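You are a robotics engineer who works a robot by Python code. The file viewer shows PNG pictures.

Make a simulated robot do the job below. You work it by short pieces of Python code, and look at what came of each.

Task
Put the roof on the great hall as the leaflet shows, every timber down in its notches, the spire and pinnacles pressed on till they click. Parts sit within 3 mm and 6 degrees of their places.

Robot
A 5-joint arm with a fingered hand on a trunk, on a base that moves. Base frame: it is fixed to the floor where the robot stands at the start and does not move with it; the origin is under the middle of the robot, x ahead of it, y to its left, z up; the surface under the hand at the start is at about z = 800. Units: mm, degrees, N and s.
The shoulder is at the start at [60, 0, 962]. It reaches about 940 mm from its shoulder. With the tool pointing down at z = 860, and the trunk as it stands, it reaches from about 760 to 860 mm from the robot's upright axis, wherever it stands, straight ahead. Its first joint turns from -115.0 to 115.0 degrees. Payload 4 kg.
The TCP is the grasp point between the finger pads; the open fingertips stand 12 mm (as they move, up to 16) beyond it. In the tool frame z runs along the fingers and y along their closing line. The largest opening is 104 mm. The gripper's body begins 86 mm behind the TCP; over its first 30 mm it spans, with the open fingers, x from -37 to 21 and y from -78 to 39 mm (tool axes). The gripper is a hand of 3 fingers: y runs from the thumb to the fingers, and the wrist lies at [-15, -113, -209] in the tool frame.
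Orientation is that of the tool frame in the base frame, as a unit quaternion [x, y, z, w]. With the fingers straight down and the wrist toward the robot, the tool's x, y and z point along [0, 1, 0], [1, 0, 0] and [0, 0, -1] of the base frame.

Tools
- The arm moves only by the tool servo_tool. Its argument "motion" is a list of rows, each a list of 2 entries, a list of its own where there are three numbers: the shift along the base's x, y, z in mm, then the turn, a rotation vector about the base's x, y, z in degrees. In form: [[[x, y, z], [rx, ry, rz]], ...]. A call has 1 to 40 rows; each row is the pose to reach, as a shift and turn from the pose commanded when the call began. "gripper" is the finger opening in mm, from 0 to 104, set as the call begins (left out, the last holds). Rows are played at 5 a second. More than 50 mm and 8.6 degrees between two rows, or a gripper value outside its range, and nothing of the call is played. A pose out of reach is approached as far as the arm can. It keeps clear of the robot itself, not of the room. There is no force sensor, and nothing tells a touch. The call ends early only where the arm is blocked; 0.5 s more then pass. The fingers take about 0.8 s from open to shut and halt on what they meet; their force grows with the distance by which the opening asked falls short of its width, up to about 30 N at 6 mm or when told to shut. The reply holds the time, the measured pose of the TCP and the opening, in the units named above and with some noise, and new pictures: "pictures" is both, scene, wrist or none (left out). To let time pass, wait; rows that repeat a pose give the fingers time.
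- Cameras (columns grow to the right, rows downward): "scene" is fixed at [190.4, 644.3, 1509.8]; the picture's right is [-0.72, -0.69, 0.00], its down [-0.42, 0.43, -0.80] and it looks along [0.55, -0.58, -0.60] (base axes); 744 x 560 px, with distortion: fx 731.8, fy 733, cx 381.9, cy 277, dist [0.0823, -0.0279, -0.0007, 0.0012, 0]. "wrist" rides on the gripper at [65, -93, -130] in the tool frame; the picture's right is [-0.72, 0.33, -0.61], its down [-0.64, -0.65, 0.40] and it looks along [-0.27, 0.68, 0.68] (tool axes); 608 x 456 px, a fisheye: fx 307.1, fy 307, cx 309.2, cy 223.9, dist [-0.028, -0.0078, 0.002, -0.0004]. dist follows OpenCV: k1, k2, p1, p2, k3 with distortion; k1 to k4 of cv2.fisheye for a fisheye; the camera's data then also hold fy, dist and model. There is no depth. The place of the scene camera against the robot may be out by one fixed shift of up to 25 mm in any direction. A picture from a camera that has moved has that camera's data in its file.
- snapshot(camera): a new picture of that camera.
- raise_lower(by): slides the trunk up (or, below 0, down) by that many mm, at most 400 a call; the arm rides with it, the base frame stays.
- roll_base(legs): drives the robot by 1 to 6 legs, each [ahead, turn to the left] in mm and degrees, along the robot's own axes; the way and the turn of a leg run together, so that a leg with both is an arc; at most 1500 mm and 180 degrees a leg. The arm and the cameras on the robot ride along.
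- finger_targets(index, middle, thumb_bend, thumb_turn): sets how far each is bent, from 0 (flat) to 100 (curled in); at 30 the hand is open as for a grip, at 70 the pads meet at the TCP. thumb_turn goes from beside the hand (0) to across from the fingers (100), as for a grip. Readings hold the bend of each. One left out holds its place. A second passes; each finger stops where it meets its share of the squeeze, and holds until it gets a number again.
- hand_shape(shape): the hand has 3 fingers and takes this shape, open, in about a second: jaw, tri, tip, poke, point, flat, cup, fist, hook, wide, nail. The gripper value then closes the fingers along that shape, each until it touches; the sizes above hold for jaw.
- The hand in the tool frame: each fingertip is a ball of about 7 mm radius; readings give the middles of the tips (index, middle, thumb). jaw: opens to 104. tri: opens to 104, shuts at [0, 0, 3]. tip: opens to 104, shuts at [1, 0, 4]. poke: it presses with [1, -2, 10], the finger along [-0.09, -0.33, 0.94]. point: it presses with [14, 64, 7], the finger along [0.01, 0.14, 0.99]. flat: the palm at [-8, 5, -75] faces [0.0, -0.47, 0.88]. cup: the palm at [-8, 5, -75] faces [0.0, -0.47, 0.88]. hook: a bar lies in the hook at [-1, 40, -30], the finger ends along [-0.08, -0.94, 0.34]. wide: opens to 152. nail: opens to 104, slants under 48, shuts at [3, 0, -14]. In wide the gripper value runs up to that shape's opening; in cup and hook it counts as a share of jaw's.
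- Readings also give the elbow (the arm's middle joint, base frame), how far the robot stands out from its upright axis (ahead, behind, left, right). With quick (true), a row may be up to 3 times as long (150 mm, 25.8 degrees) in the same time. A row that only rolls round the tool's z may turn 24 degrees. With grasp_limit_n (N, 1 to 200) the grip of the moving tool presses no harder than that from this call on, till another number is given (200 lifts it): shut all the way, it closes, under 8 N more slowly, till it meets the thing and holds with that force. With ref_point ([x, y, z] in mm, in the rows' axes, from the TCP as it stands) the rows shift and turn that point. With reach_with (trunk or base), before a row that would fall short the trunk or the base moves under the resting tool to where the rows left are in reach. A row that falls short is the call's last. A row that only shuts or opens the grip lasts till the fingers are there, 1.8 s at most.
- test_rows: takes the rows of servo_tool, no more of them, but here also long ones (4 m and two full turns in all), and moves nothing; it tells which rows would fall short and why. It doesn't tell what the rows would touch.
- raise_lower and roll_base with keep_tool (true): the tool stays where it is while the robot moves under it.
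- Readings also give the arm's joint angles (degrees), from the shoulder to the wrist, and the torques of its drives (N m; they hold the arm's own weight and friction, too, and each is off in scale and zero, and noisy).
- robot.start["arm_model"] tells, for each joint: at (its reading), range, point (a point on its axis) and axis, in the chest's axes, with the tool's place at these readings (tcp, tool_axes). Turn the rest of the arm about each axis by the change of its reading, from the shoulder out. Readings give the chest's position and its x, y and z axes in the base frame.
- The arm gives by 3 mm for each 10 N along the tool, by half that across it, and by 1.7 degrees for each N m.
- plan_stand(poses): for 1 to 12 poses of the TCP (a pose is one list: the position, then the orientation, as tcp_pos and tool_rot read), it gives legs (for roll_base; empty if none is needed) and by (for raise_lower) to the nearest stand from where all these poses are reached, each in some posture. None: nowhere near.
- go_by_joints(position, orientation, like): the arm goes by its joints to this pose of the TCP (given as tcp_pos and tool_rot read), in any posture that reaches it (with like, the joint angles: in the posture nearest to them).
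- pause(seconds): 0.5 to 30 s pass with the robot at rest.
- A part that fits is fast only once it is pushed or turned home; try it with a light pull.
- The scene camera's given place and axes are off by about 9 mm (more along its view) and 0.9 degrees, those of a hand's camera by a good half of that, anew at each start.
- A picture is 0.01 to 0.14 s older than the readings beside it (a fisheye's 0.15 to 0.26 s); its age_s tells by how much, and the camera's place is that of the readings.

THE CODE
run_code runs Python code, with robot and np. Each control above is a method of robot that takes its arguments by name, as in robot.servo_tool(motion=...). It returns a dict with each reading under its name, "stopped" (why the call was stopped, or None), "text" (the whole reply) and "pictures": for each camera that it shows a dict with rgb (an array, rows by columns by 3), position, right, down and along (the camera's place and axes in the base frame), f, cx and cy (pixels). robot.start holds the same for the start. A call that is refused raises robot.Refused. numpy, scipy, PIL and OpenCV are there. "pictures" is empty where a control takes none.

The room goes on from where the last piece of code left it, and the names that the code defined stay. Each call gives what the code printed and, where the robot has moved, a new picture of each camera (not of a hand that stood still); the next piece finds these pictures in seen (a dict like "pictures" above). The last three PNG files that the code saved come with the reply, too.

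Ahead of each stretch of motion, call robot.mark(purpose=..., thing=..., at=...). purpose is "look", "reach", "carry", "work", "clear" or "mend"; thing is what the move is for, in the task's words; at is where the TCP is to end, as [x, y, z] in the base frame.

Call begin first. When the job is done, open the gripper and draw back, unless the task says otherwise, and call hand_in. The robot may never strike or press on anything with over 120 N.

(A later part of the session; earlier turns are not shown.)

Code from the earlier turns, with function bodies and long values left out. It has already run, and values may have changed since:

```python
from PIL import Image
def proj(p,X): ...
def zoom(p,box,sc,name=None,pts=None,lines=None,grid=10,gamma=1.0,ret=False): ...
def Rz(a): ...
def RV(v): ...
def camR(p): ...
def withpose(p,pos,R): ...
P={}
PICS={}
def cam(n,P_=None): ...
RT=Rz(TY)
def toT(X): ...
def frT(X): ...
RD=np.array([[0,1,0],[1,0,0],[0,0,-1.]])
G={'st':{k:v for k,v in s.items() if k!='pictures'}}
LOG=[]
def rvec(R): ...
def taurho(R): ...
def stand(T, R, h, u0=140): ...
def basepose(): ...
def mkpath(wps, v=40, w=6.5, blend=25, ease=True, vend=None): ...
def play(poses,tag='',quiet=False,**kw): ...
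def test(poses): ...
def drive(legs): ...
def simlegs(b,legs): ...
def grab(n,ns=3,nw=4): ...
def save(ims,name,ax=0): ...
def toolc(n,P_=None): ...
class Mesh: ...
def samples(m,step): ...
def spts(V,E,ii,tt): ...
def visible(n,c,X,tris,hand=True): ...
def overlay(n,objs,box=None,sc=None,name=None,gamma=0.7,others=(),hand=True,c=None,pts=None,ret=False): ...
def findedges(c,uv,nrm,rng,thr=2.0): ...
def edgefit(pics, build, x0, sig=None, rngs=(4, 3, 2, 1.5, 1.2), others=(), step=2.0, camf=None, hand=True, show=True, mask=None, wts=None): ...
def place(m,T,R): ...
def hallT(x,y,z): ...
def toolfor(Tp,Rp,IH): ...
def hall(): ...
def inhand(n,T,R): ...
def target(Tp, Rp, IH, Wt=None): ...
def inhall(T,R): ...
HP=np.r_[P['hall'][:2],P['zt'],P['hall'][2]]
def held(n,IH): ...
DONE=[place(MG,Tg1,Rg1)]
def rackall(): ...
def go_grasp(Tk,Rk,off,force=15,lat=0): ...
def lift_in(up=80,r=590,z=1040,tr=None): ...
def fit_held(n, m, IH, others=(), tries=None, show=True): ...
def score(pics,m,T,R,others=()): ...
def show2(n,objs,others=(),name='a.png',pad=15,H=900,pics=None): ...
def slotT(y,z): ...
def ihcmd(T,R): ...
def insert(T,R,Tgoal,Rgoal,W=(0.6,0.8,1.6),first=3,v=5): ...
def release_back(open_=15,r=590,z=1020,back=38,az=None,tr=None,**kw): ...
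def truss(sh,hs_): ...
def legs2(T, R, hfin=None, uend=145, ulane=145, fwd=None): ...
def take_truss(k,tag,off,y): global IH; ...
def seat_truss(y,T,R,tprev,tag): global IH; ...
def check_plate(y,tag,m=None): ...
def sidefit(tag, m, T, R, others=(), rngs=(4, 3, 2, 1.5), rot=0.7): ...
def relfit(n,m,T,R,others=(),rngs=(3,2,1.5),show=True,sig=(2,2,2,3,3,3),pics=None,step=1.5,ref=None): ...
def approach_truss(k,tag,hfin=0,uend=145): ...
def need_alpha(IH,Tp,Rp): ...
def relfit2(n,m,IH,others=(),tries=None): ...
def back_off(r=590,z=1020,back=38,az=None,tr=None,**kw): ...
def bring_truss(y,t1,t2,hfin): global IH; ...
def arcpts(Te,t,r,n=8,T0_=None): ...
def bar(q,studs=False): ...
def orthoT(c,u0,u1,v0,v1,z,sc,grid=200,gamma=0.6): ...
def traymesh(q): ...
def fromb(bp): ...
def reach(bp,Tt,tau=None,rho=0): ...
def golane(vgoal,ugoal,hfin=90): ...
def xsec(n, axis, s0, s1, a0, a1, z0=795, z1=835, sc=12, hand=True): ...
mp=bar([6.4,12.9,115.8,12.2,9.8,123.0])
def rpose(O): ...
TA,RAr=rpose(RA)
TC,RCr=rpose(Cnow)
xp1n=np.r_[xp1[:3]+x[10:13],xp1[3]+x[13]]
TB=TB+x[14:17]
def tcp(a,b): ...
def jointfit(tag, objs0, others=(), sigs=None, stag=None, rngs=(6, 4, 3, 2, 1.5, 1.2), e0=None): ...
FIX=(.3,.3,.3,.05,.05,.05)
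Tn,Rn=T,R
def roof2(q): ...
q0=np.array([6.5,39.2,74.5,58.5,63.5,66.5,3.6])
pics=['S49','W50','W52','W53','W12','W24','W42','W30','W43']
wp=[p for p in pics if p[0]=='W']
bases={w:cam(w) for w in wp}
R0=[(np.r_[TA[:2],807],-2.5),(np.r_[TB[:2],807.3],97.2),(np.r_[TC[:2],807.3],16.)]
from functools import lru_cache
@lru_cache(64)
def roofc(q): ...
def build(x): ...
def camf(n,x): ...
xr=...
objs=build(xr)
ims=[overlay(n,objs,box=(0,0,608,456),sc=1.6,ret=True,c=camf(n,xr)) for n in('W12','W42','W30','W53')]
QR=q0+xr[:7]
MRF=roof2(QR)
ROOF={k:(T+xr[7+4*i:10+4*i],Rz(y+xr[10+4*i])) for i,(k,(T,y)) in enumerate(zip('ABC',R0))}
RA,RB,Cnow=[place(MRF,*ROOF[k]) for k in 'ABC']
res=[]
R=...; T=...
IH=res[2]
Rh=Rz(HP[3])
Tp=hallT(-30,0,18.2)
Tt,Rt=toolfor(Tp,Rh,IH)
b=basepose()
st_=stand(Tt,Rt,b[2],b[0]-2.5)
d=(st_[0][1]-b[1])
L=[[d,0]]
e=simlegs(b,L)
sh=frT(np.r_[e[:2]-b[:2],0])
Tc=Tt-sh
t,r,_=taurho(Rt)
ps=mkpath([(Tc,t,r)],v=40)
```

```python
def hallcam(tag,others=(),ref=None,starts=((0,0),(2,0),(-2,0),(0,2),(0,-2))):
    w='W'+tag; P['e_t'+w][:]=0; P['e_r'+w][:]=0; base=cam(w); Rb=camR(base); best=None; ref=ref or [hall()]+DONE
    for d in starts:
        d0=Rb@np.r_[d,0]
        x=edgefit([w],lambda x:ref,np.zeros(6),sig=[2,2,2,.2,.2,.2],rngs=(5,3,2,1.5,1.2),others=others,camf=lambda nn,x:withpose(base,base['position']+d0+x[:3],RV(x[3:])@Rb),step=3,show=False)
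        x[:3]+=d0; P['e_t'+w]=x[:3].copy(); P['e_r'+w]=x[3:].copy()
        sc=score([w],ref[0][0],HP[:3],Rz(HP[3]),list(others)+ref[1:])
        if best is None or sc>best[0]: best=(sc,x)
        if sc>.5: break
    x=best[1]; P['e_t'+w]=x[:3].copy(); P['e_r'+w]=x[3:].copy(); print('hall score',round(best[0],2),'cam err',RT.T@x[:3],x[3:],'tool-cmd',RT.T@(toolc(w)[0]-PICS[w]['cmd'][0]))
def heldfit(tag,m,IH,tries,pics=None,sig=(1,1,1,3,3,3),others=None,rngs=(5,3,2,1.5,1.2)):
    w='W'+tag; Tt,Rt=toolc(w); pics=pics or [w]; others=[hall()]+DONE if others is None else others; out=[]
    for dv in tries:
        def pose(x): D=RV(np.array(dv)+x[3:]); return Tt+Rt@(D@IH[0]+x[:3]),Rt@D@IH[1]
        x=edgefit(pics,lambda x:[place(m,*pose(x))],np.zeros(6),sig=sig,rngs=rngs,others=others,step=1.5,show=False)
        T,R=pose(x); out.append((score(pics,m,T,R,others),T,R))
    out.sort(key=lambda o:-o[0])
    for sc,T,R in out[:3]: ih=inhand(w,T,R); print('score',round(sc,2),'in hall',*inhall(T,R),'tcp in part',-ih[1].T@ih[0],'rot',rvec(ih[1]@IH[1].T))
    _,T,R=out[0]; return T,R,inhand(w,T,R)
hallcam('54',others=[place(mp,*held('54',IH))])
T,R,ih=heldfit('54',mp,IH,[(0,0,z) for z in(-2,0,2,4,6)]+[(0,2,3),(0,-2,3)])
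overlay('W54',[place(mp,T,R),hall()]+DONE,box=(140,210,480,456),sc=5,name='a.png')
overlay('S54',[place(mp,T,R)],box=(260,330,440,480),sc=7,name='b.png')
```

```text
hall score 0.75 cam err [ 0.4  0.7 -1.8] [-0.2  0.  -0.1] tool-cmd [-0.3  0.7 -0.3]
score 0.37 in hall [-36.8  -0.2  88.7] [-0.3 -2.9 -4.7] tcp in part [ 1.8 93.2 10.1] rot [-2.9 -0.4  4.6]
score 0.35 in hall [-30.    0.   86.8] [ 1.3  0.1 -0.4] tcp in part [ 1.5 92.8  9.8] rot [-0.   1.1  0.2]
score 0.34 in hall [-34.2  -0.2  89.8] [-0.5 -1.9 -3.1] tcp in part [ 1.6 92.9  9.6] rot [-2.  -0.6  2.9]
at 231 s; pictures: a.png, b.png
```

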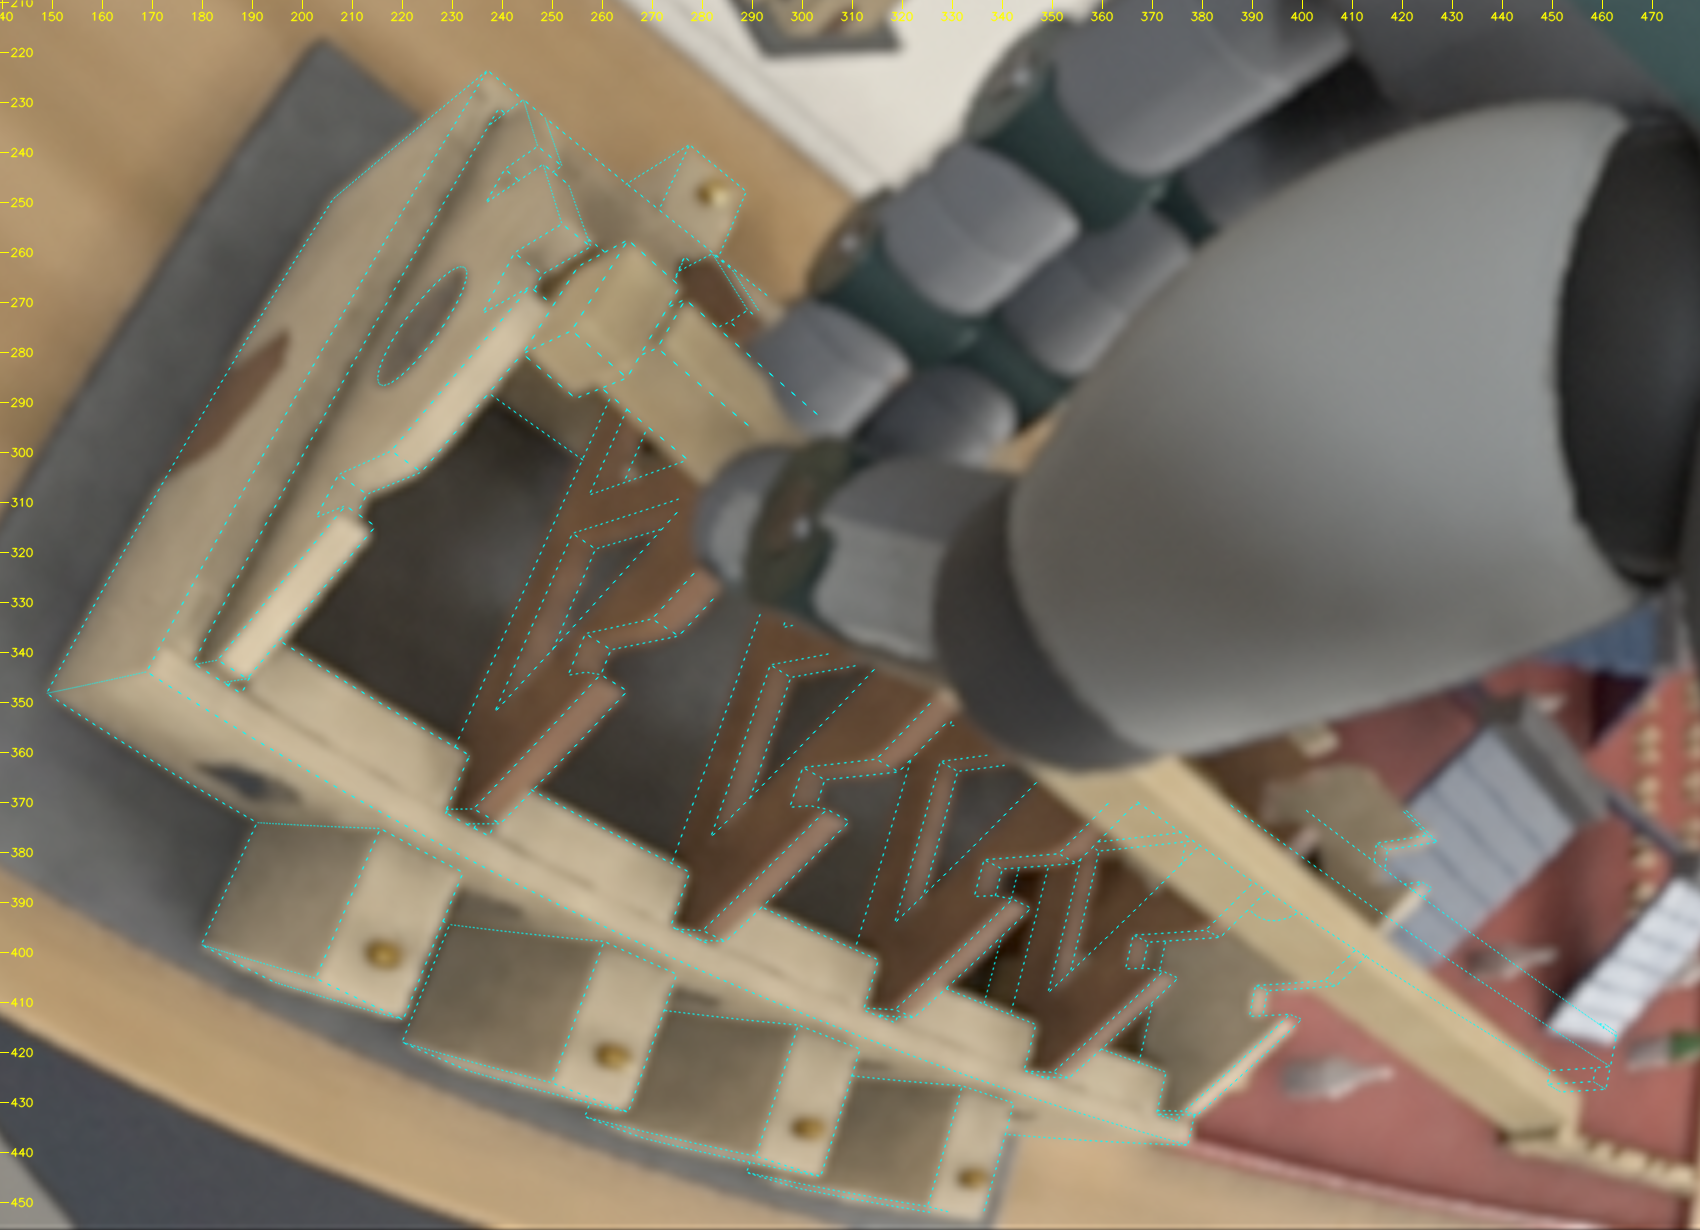

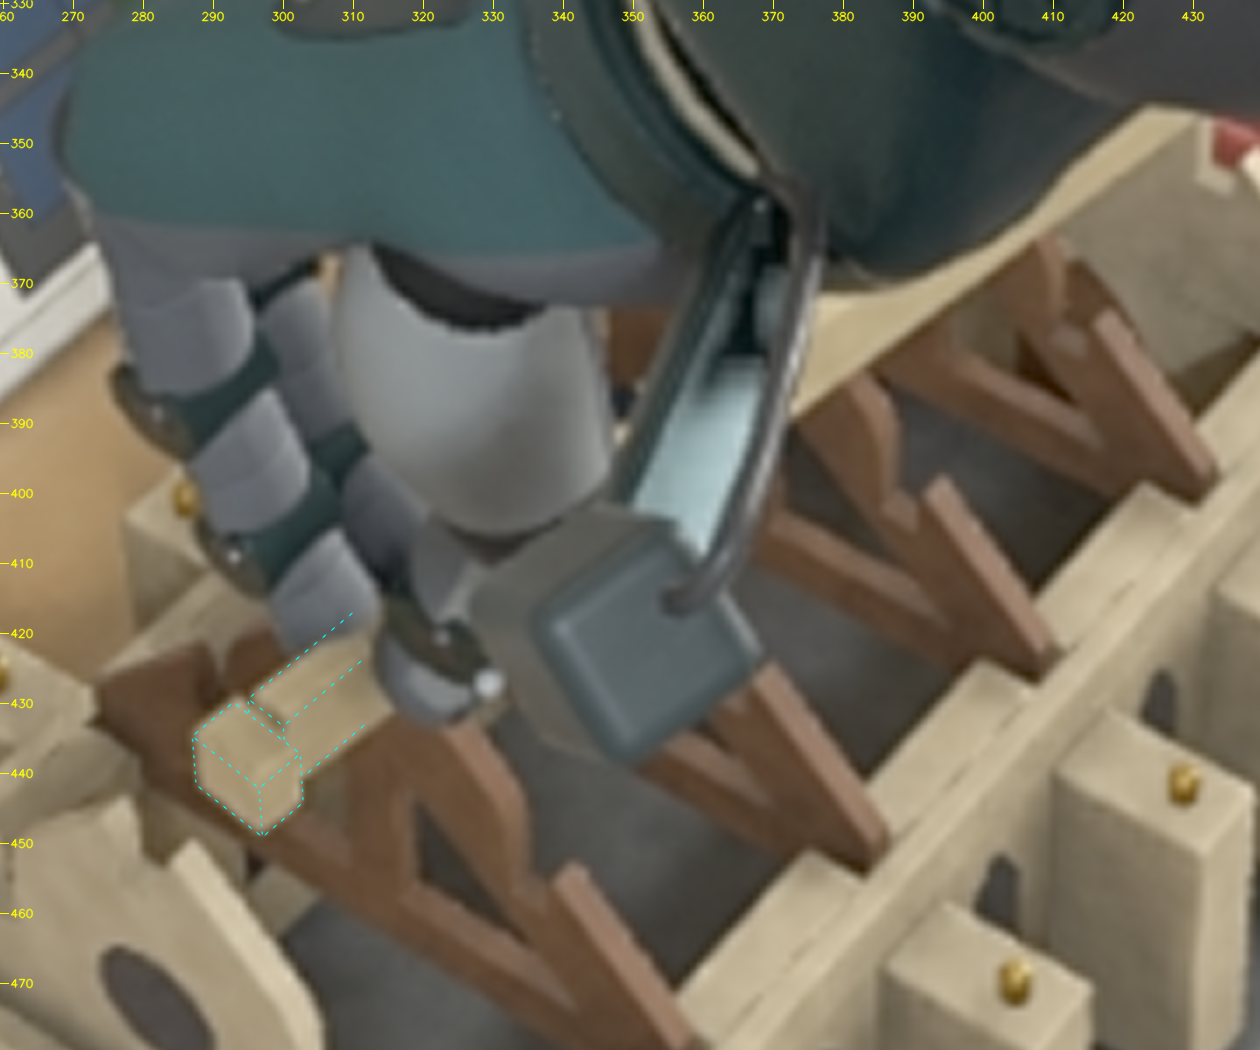

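```python
T,R,ih=heldfit('54',mp,IH,[(0,y,z) for z in(6,8,10) for y in(-2,0,2)],pics=['W54','S54'])
a=overlay('W54',[place(mp,T,R)],box=(230,240,480,456),sc=4,ret=True)
b=overlay('S54',[place(mp,T,R)],box=(270,310,470,454),sc=6,ret=True,hand=False); save([a,b],'a.png',1)
```

```text
score 0.8 in hall [-43.3   0.7  85.9] [ 1.4  1.  -7.7] tcp in part [ 2.7 93.4 10.7] rot [1.2 0.9 7.5]
score 0.8 in hall [-43.3   0.7  85.9] [ 1.4  1.  -7.7] tcp in part [ 2.7 93.4 10.7] rot [1.2 0.9 7.5]
score 0.78 in hall [-42.2   0.8  84.2] [ 2.3  1.4 -7.1] tcp in part [ 2.6 93.4 10.9] rot [1.7 1.8 6.8]
at 231 s; pictures: none, as the robot has not moved
```

View /workdir/runs/start0/a.png

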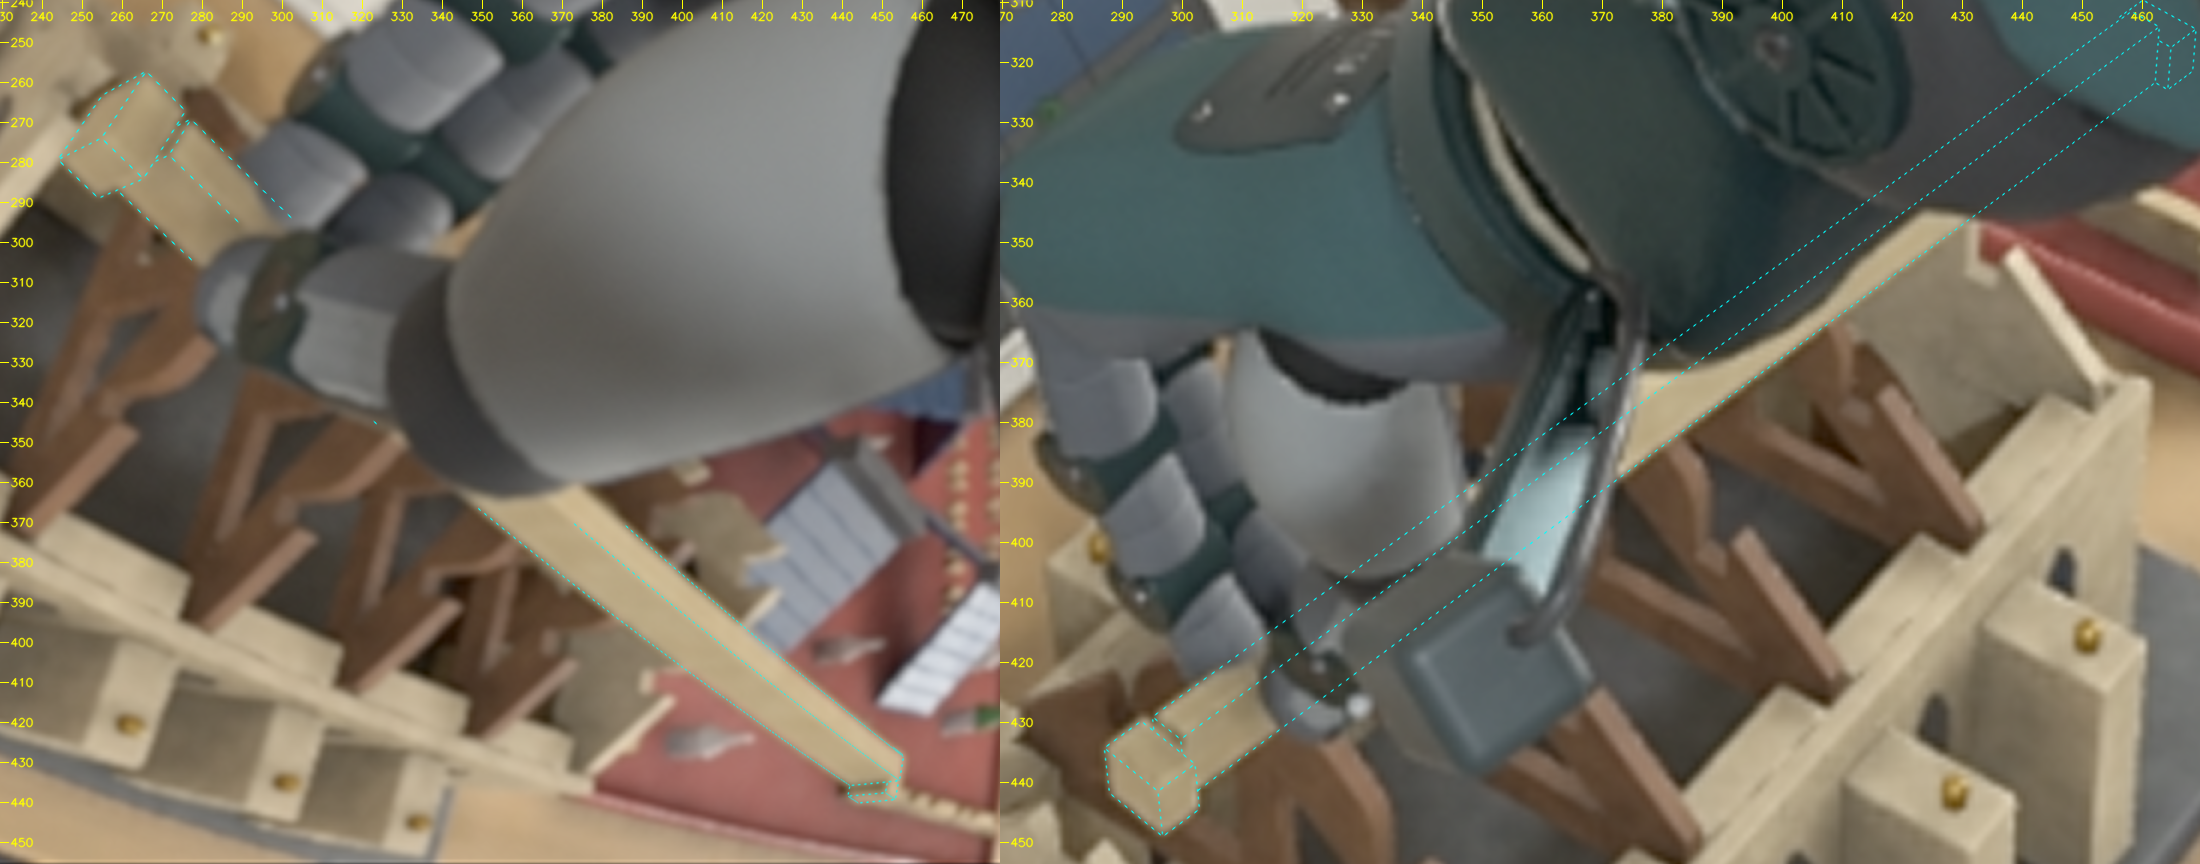

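```python
IH=ih; Rq=Rh@Rz(1.3)
def ptarget(xp,yp,zp,Rq,yref=92.5): return hallT(xp,yref+yp,zp)-Rq@np.array([0,yref,0])
Tp=ptarget(-30,0,18.2,Rq); Tt,Rt=toolfor(Tp,Rq,IH); b=basepose(); st_=stand(Tt,Rt,b[2],b[0]); d=st_[0][1]-b[1]; print(st_,d)
offc=toolc('W54')[0]-G['T']
robot.mark(purpose='carry',thing='purlin',at=Tt.tolist())
drive([[d,0]]); print(need_alpha(IH,Tp,Rq))
Wt=np.diag([1.5,.4,1])@Rh.T
Th,t,r,e=target(ptarget(-37,0,50,Rq),Rq,IH,Wt); print(e)
ps=mkpath([(Th-offc+[0,0,28],t,r),(Th-offc,t,r)],v=22,blend=20); play(ps); grab('55',ns=3,nw=4)
hallcam('55',others=[place(mp,*held('55',IH))])
T,R,ih=heldfit('55',mp,IH,[(0,y,z) for z in(-6,-3,0,3) for y in(-1.5,1.5)],pics=['W55','S55'])
a=overlay('W55',[place(mp,T,R)],box=(230,240,480,456),sc=4,ret=True)
b=overlay('S55',[place(mp,T,R)],box=(280,330,480,474),sc=6,ret=True,hand=False); save([a,b],'a.png',1)
```

```text
(array([153.8, 206.2,  90.2]), np.float64(313.03249985668236), np.float64(1.1466858096632002)) -53.99514540030188
t=232.0 stop=None T=[553.2 312.8 984.1] Tt=[591.3 232.8 984.1] dT=[0. 0. 0.] dR=[-0.  0. -0.] fk-dT=[-0.9  0.3 -0.4] fk-dR=[ 0. -0.  0.] gap=1.0 base=[153.1 207.4  90.2]
  q=[96.4, -3.3, 0.0, 132.3, 0.0, 11.5, -3.5] tq=[0.87, -9.47, -0.32, -9.64, 0.0, -0.79, -0.06] tips=[[3.9, 7.0, 3.8], [-10.6, 7.0, 4.8], [0.7, -8.3, 2.2]]
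(np.float64(1.1466858096632002), np.float64(0.9275222160291303), np.float64(313.66187155055627))
[-0.  -0.  -0.1]
t=233.8 stop=None T=[538.1 364.  945.4] Tt=[583.5 285.6 945.4] dT=[-1.  -0.4  0.3] dR=[0.  0.2 0. ] fk-dT=[ 0.1  0.3 -0.5] fk-dR=[-0. -0. -0.] gap=2.9 base=[152.9 207.2  90.2]
  q=[89.3, -0.1, 0.0, 136.9, 0.0, 2.9, -5.7] tq=[0.25, -10.0, -0.28, -8.12, 0.07, -0.73, 0.07] tips=[[8.1, 5.8, 3.0], [-10.1, 9.0, 4.1], [-1.7, -7.7, 1.4]]
hall score 0.81 cam err [ 1.1 -0.8  0.4] [-0.1  0.2 -0.1] tool-cmd [ 0.4 -1.7 -0.8]
score 0.42 in hall [-25.3  -2.5  47.1] [0.6 0.9 7.6] tcp in part [ 4.1 94.  12. ] rot [ 0.1  1.1 -6.6]
score 0.41 in hall [-24.6  -3.1  52. ] [-2.3  1.   7.8] tcp in part [ 3.7 94.2 11.7] rot [ 0.4 -1.7 -6.9]
score 0.35 in hall [-30.1  -2.7  47.8] [ 0.6 -0.8  4.2] tcp in part [ 3.7 93.9 11.4] rot [-1.3  0.8 -3.1]
at 234 s; pictures: scene, wrist
```

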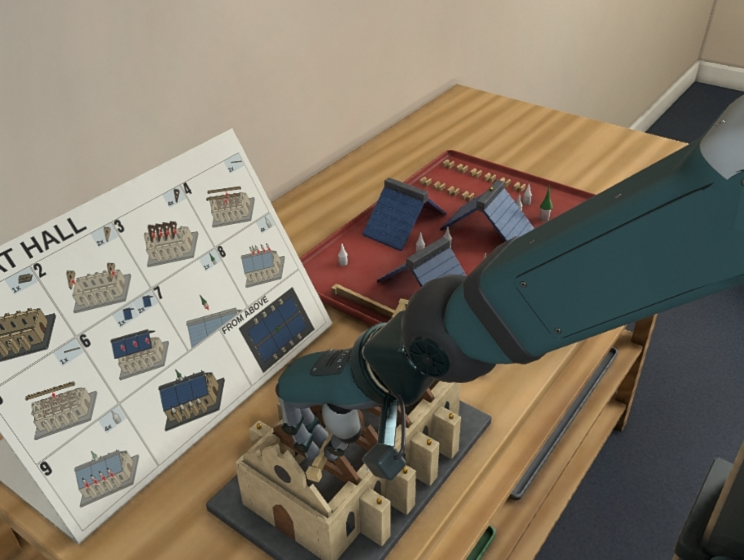

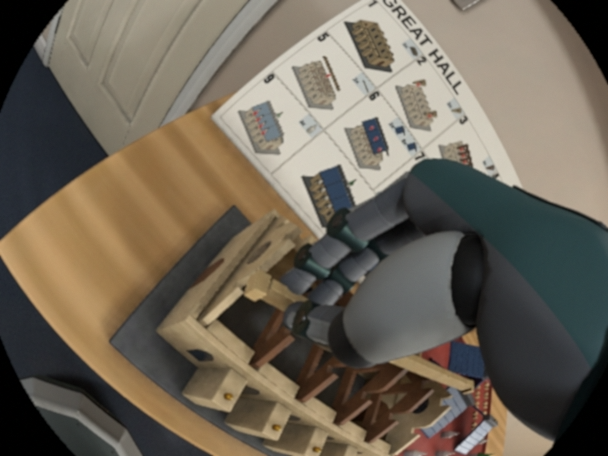

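```python
T,R,ih=heldfit('55',mp,IH,[(0,y,z) for z in(-8,-10,-12,-14) for y in(-4,-2,0,2)],pics=['W55','S55'])
a=overlay('W55',[place(mp,T,R)],box=(230,240,490,456),sc=6,name='a.png')
b=overlay('S55',[place(mp,T,R)],box=(280,330,480,504),sc=6,name='b.png',hand=False)
print([ (l[0],l[1]['t'],l[1]['fingertips'],l[1]['bend']) for l in LOG[-7:]])
```

```text
score 0.74 in hall [-13.2  -1.7  56.4] [-4.9  4.  13.9] tcp in part [ 2.  94.4 11. ] rot [  3.3  -3.7 -13.3]
score 0.74 in hall [-13.2  -1.7  56.4] [-4.9  4.  13.9] tcp in part [ 2.  94.4 11. ] rot [  3.3  -3.7 -13.3]
score 0.7 in hall [-12.3  -1.3  54.7] [-3.9  4.2 14.5] tcp in part [ 1.9 94.2 11.1] rot [  3.3  -2.7 -13.8]
[('', 222.2, [[6.1, 11.8, 3.6], [-11.7, 11.9, 3.0], [1.0, -13.6, 3.1]], [66.0, 67.0, 65.0, 100.0]), ('', 223.0, [[5.7, 5.8, 3.8], [-10.7, 7.5, 4.4], [0.7, -9.5, 3.6]], [70.0, 70.0, 68.0, 100.0]), ('', 225.4, [[8.8, 5.7, 3.7], [-10.4, 7.9, 4.6], [1.2, -8.5, 3.2]], [70.0, 69.0, 69.0, 100.0]), ('', 227.8, [[8.8, 5.7, 3.7], [-10.4, 7.9, 4.6], [1.2, -8.5, 3.2]], [70.0, 69.0, 69.0, 100.0]), ('drive', 230.7, [[3.9, 7.0, 3.8], [-10.6, 7.0, 4.8], [-0.2, -7.4, 3.7]], [70.0, 70.0, 69.0, 100.0]), ('drive', 232.0, [[3.9, 7.0, 3.8], [-10.6, 7.0, 4.8], [0.7, -8.3, 2.2]], [70.0, 70.0, 69.0, 100.0]), ('', 233.8, [[8.1, 5.8, 3.0], [-10.1, 9.0, 4.1], [-1.7, -7.7, 1.4]], [71.0, 69.0, 68.0, 100.0])]
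at 234 s; pictures: a.png, b.png
```

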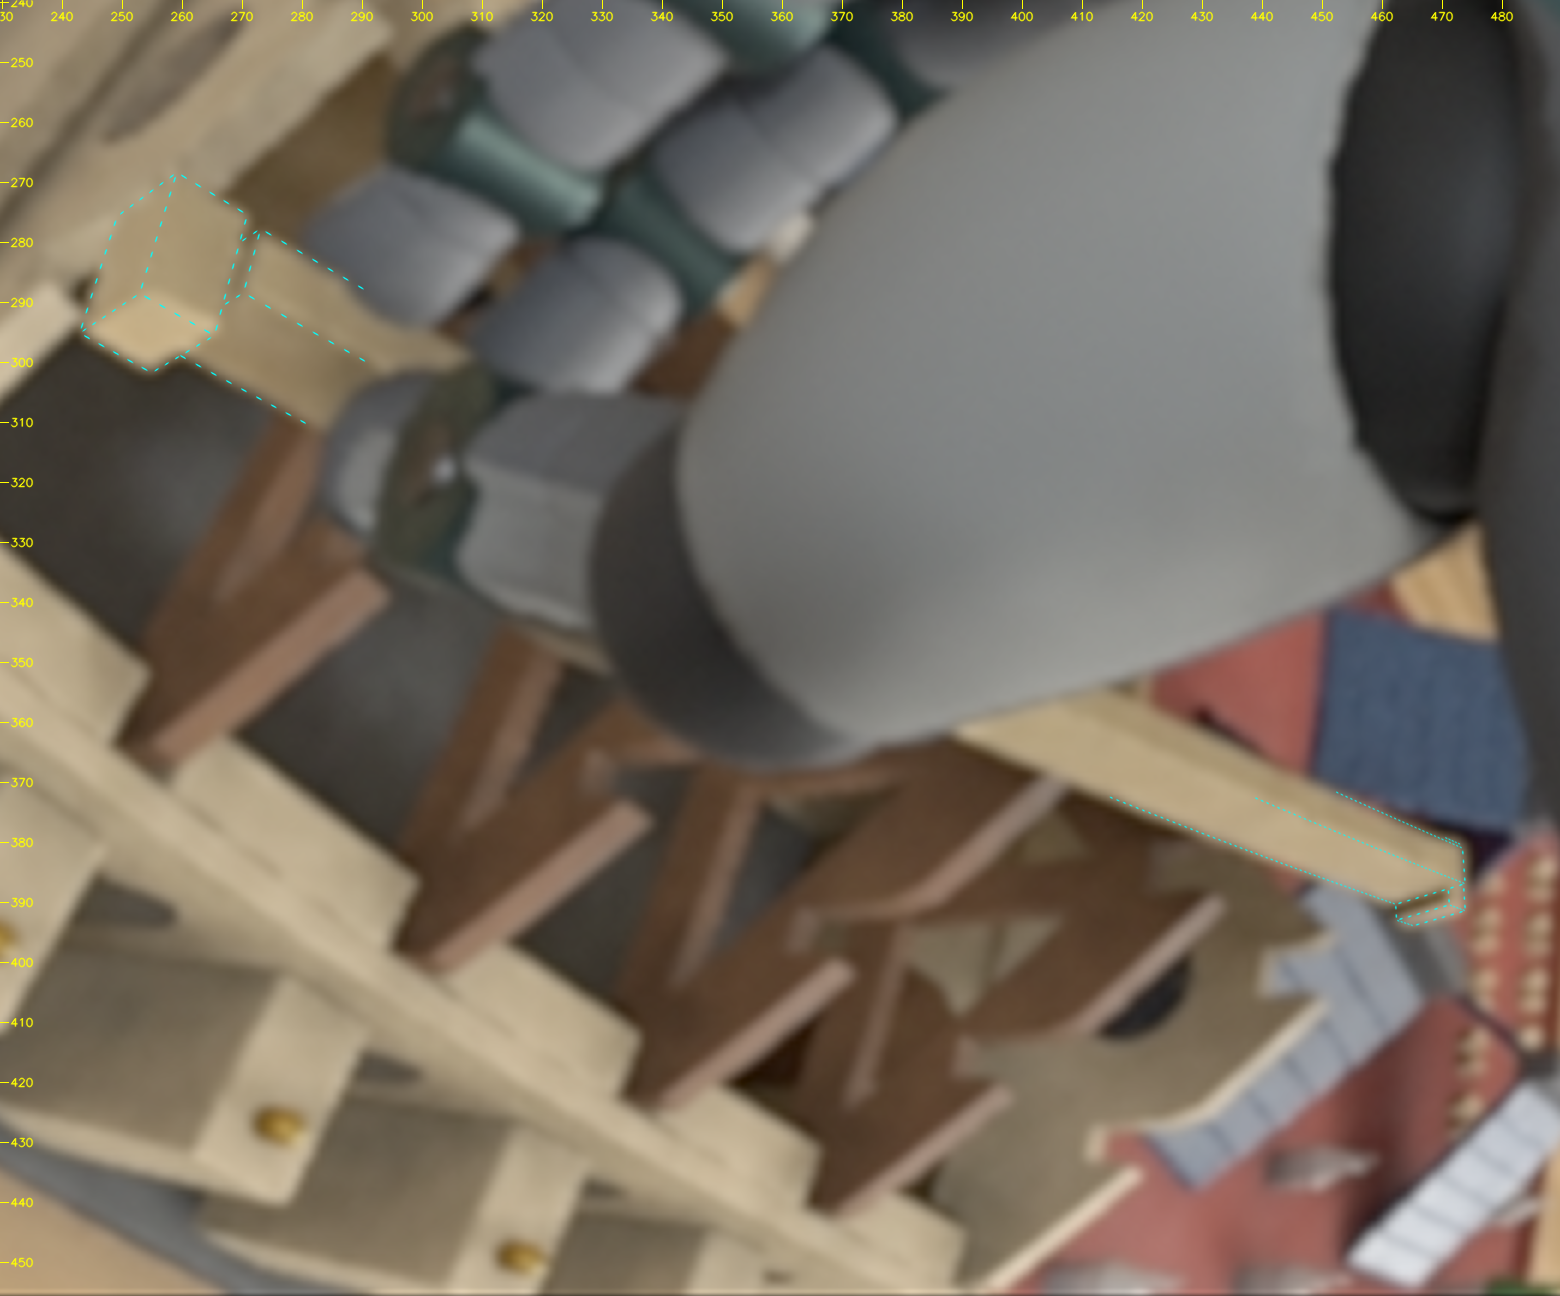

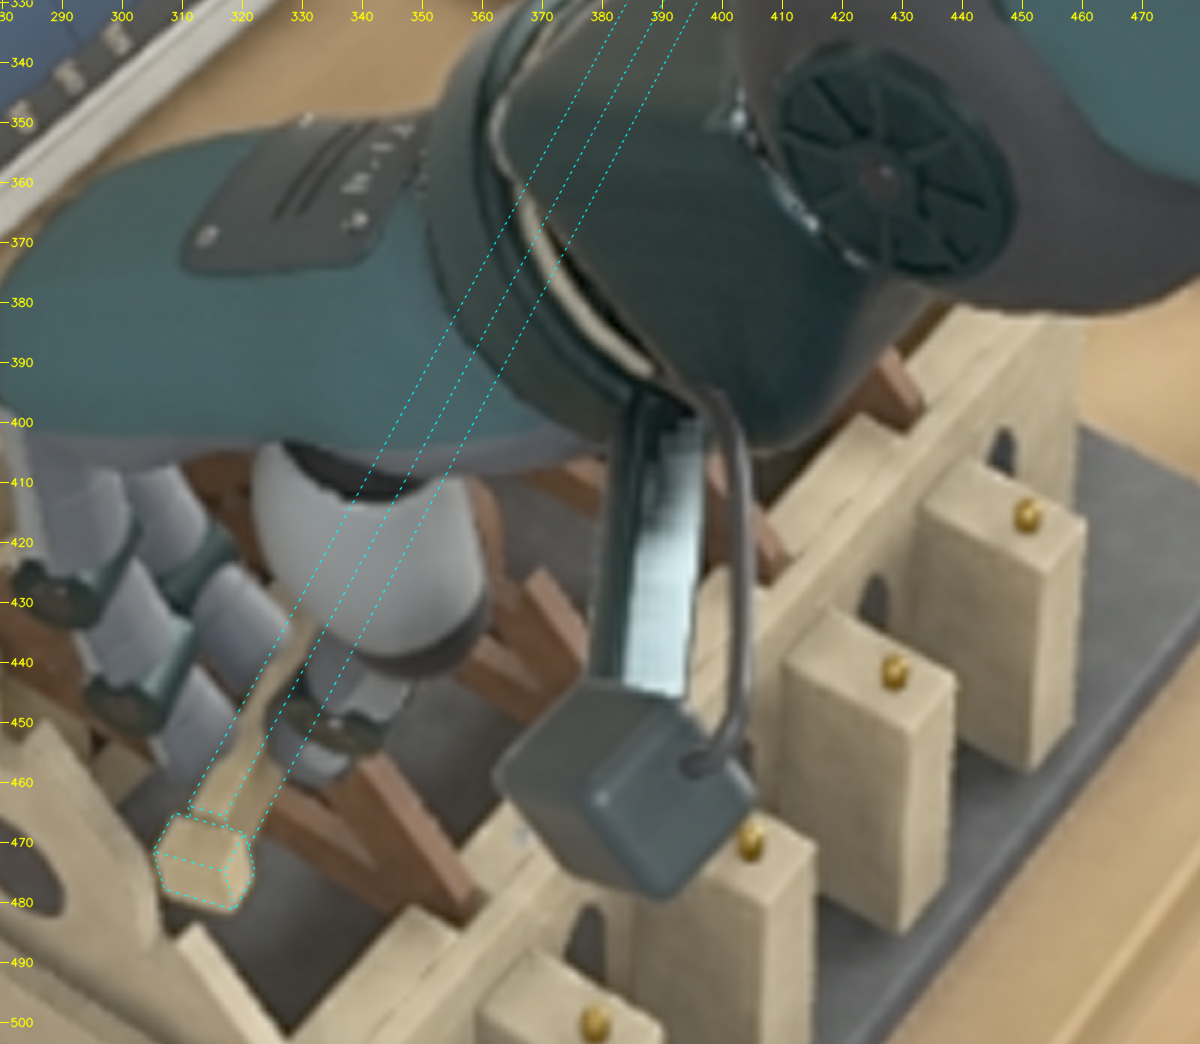

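```python
IH=ih
def levelpose(IH,xe,ze,dy,ye=-112.5,pitch=0,offc=0):
    # tool pose with the purlin level, its point ye at hall x=xe, z=ze; yaw as the arm gives
    yaw=0
    for i in range(5):
        Rq=Rh@Rz(yaw)@RV([pitch,0,0]); Tp=hallT(xe,ye+dy,ze)-Rq@np.array([0,ye,0])
        Tc,t,r,e=target(Tp,Rq,IH,np.diag([1,1,.001])@Rh.T); yaw+=e[2]
    print('yaw',round(yaw,2),'t,r',round(t,1),round(r,1),'pinch in hall',Rh.T@(Tc-HP[:3])); return Tc-offc,t,r,yaw
offc=toolc('W55')[0]-G['T']
Tc,t,r,yaw=levelpose(IH,-38,39,-1.5,offc=offc); t0,r0,_=taurho(G['R'])
robot.mark(purpose='mend',thing='purlin',at=Tc.tolist())
T0_=G['T'].copy()
ps=mkpath([(T0_+[0,0,12],t0,r0),(np.r_[Tc[:2],T0_[2]+12],t0,r0+(r-r0)*.4),(Tc,t,r)],v=9,w=1.6,blend=10); print(len(ps)); play(ps); grab('56',ns=3,nw=4)
hallcam('56',others=[place(mp,*held('56',IH))])
T,R,ih=heldfit('56',mp,IH,[(0,y,z) for z in(0,3,6,9,12) for y in(0,2,4)],pics=['W56','S56'])
a=overlay('W56',[place(mp,T,R)],box=(230,240,490,456),sc=6,name='a.png')
```

```text
yaw 7.67 t,r 43.9 1.7 pinch in hall [-63.6  91.3  50. ]
10
t=236.3 stop=None T=[508.6 361.1 934.5] Tt=[553.9 286.8 934.5] dT=[-0.7  0.6 -0.5] dR=[-0.1  0.2  0.3] fk-dT=[-0.8 -0.5  0.1] fk-dR=[-0.  -0.  -0.1] gap=2.5 base=[153.  207.2  90.2]
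  q=[89.8, -4.2, 0.0, 145.6, 0.0, -5.1, 1.6] tq=[0.1, -7.62, -0.34, -8.8, 0.02, -0.82, -0.01] tips=[[5.6, 6.9, 4.2], [-11.2, 9.0, 3.5], [-0.6, -8.9, 2.1]]
hall score 0.77 cam err [ 0.  -0.7 -0.3] [-0.2  0.1 -0.1] tool-cmd [-0.8 -1.  -0.7]
score 0.78 in hall [-63.1  -0.9  31.1] [ 4.3 -2.   1.5] tcp in part [ 1.3 94.  12. ] rot [-2.1  3.8  6.9]
score 0.76 in hall [-65.3  -1.6  34. ] [ 2.6 -2.4  0.3] tcp in part [ 1.6 94.2 11.7] rot [-2.7  2.1  7.9]
score 0.72 in hall [-66.7  -1.9  35.7] [ 1.7 -2.8 -0.4] tcp in part [ 1.8 94.3 11.5] rot [-3.1  1.1  8.5]
at 236 s; pictures: scene, wrist, a.png
```

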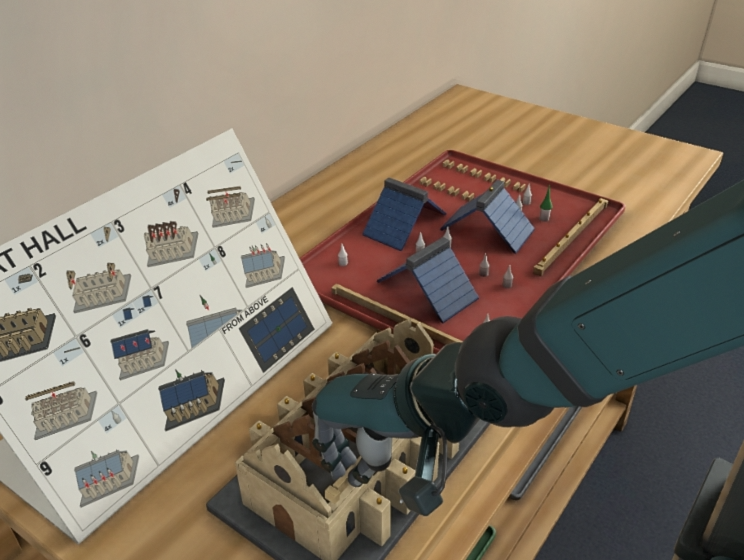

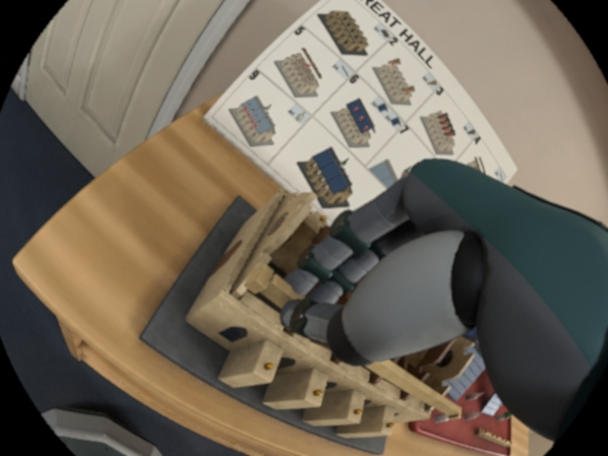

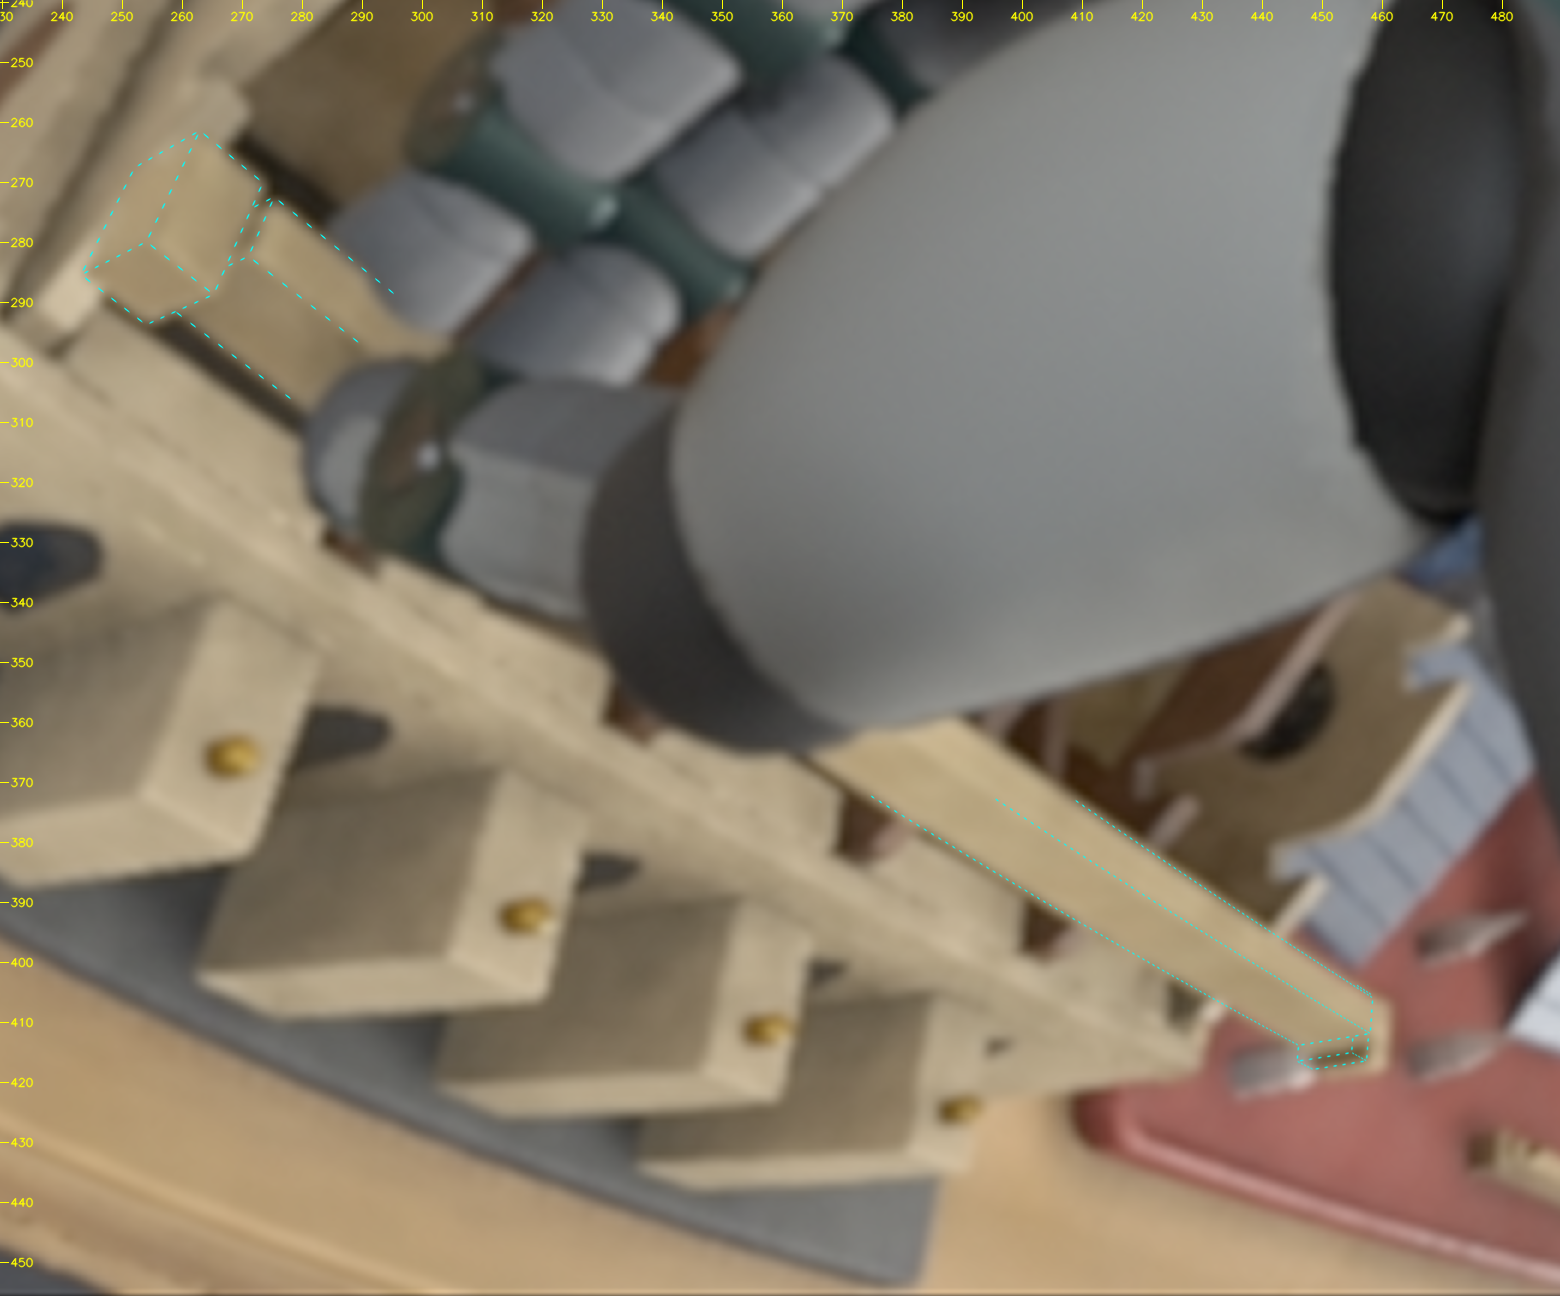

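```python
def endscan(tag,m,T,R,piv,others=None,name='a.png',angs=np.arange(-4,4.1,.25),end=-1):
    w='W'+tag; c=cam(w); others=[hall()]+DONE if others is None else others; Pv=T+R@np.array([0,piv,6]); ax=np.cross(Pv-c['position'],R[:,1]); ax/=np.linalg.norm(ax); out=[]
    ii0,tt0=samples(m,.8); L=spts(m.V,m.E,ii0,tt0); k=L[:,1]*end>115.5; ii0,tt0=ii0[k],tt0[k]
    for a in angs:
        D=RV(ax*a); Tn,Rn=Pv+D@(T-Pv),D@R; V=m.V@Rn.T+Tn; tris=np.concatenate([V[m.F]]+[W_[o.F] for o,W_ in others])
        X=spts(V,m.E,ii0,tt0); ok=visible(w,c,X,tris); ii,X=ii0[ok],X[ok]
        d=V[m.E[ii,1]]-V[m.E[ii,0]]; d/=np.linalg.norm(d,axis=1)[:,None]; uv=proj(c,X); t=proj(c,X+d*.2)-uv; t/=np.linalg.norm(t,axis=1)[:,None]
        off,wt=findedges(c,uv,np.c_[-t[:,1],t[:,0]],2); out.append((np.mean(wt*np.exp(-.5*(off/.6)**2)),a,Tn,Rn))
    print([(o[1],round(o[0],2)) for o in out[::2]]); sc,a,Tn,Rn=max(out,key=lambda o:o[0]); print('best',a,round(sc,2),*inhall(Tn,Rn))
    ims=[]
    for da in(-1,0,1):
        D=RV(ax*(a+da)); T_,R_=Pv+D@(T-Pv),D@R; uv=proj(c,(T_+R_@np.array([0,119*end,5]))[None])[0] if not ims else uv; x0,y0=int(uv[0])-18,int(uv[1])-18
        ims.append(overlay(w,[place(m,T_,R_)],box=(x0,y0,x0+36,y0+36),sc=16,ret=True,others=others))
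    Image.fromarray(np.concatenate(ims,1)).save(name); return Tn,Rn
def ends(T,R):
    for y in(112.5,0,-112.5): print('  y',y,Rh.T@(T+R@np.array([0,y,0])-HP[:3]))
T,R=endscan('56',mp,T,R,94); ends(T,R)
```

```text
[(np.float64(-4.0), np.float64(0.15)), (np.float64(-3.5), np.float64(0.21)), (np.float64(-3.0), np.float64(0.09)), (np.float64(-2.5), np.float64(0.25)), (np.float64(-2.0), np.float64(0.41)), (np.float64(-1.5), np.float64(0.37)), (np.float64(-1.0), np.float64(0.7)), (np.float64(-0.5), np.float64(0.44)), (np.float64(0.0), np.float64(0.53)), (np.float64(0.5), np.float64(0.44)), (np.float64(1.0), np.float64(0.4)), (np.float64(1.5), np.float64(0.3)), (np.float64(2.0), np.float64(0.22)), (np.float64(2.5), np.float64(0.23)), (np.float64(3.0), np.float64(0.21)), (np.float64(3.5), np.float64(0.21)), (np.float64(4.0), np.float64(0.18))]
best -1.0 0.7 [-64.1  -1.1  32.4] [ 3.5 -2.   0.9]
  y 112.5 [-66.  111.2  39.1]
  y 0 [-64.1  -1.1  32.4]
  y -112.5 [ -62.1 -113.3   25.7]
at 236 s; pictures: a.png
```

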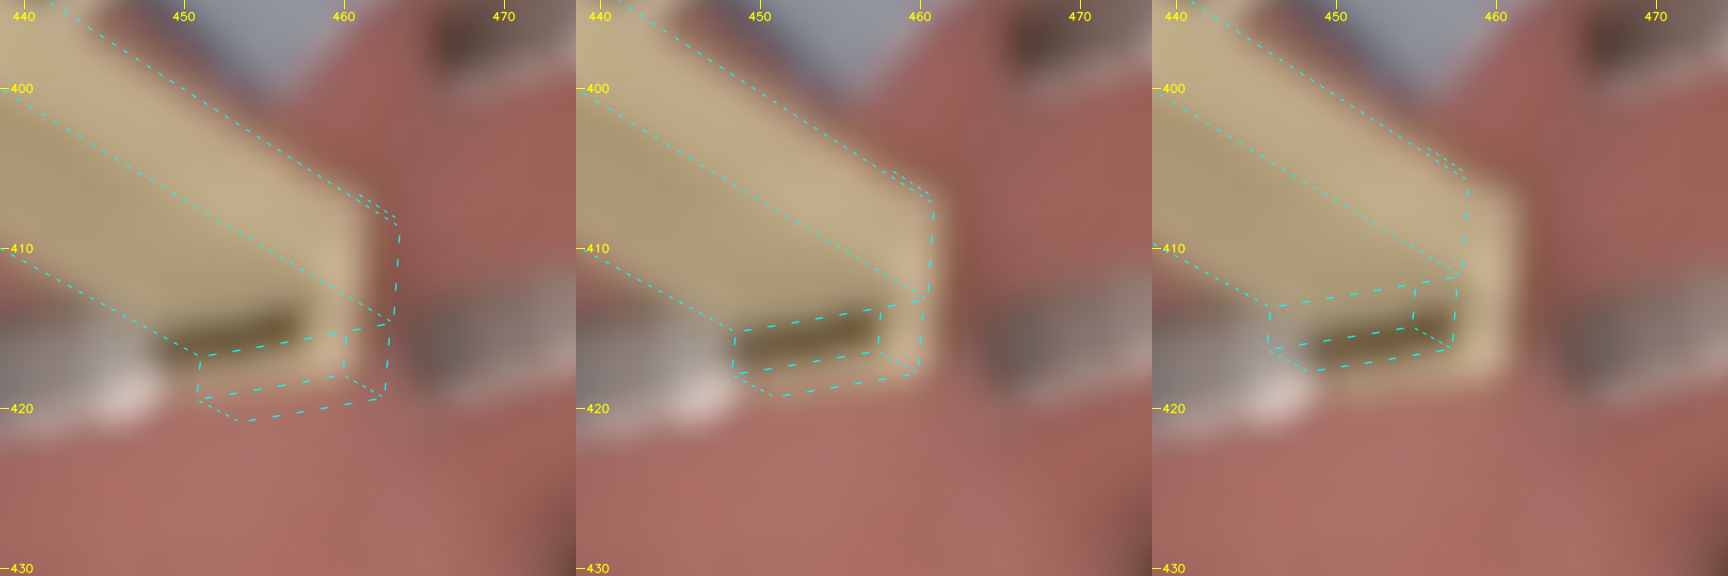

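```python
IH=inhand('W56',T,R); offc=toolc('W56')[0]-G['T']; piv=-(IH[1].T@IH[0])[1]; print(piv)
Ta,t,r,yaw=levelpose(IH,-60,32,-1.5,ye=piv,offc=offc)
Tb,t2,r2,yaw=levelpose(IH,-38,32,-1.2,ye=piv,offc=offc)
Tc,t3,r3,yaw=levelpose(IH,-29.7,32,0,ye=piv,offc=offc)
robot.mark(purpose='carry',thing='purlin',at=Tc.tolist())
ps=mkpath([(Ta,t,r),(Tb,t2,r2),(Tc,t3,r3)],v=4.5,w=1.5,blend=3); print(len(ps)); play(ps); grab('57',ns=3,nw=4)
hallcam('57',others=[place(mp,*held('57',IH))])
T,R,ih=heldfit('57',mp,IH,[(0,y,z) for z in(0,3,5,7) for y in(-1,0,1)],pics=['W57','S57'])
T,R=endscan('57',mp,T,R,94,name='b.png',angs=np.arange(-2,2.1,.25)); ends(T,R)
a=overlay('W57',[place(mp,T,R)],box=(200,230,490,456),sc=6,name='a.png',others=[hall()]+DONE)
zoom(cam('S57'),(280,400,400,510),9,'c.png',gamma=.7)
```

```text
93.93801706380847
yaw 5.27 t,r 41.7 -3.7 pinch in hall [-58.7  92.6  44. ]
yaw 5.26 t,r 41.7 -3.7 pinch in hall [-36.7  92.9  44. ]
yaw 5.4 t,r 41.7 -3.7 pinch in hall [-28.4  94.1  44. ]
13
t=239.4 stop=None T=[543.9 367.8 928.5] Tt=[589.8 288.5 928.5] dT=[-1.1  0.2 -0.5] dR=[ 0.1 -0.  -0. ] fk-dT=[0.1 0.2 0.1] fk-dR=[-0.   0.1  0.1] gap=2.3 base=[152.9 207.1  90.2]
  q=[89.1, 2.8, 0.0, 137.8, 0.0, -2.3, -3.6] tq=[0.01, -11.02, -0.41, -9.14, 0.02, -0.94, -0.02] tips=[[5.6, 6.9, 4.2], [-10.9, 7.0, 4.4], [1.2, -8.0, 1.8]]
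hall score 0.79 cam err [-0.6 -0.7 -1.6] [-0.1  0.1 -0.3] tool-cmd [-0.7 -1.3 -1.6]
score 0.73 in hall [-29.5  -0.3  30.5] [-0.   0.7  0. ] tcp in part [ 1.  94.1 12.8] rot [ 0.9 -0.6  5.2]
score 0.73 in hall [-29.5  -0.3  30.5] [-0.   0.7  0. ] tcp in part [ 1.  94.1 12.8] rot [ 0.9 -0.6  5.2]
score 0.73 in hall [-29.5  -0.3  30.5] [-0.   0.7  0. ] tcp in part [ 1.  94.1 12.8] rot [ 0.9 -0.6  5.2]
[(np.float64(-2.0), np.float64(0.18)), (np.float64(-1.5), np.float64(0.23)), (np.float64(-1.0), np.float64(0.44)), (np.float64(-0.5), np.float64(0.44)), (np.float64(0.0), np.float64(0.7)), (np.float64(0.5), np.float64(0.39)), (np.float64(1.0), np.float64(0.38)), (np.float64(1.5), np.float64(0.36)), (np.float64(2.0), np.float64(0.33))]
best 0.0 0.7 [-29.5  -0.3  30.5] [-0.   0.7  0. ]
  y 112.5 [-29.5 112.2  30.4]
  y 0 [-29.5  -0.3  30.5]
  y -112.5 [ -29.5 -112.8   30.6]
at 239 s; pictures: scene, wrist, b.png, a.png, c.png
```

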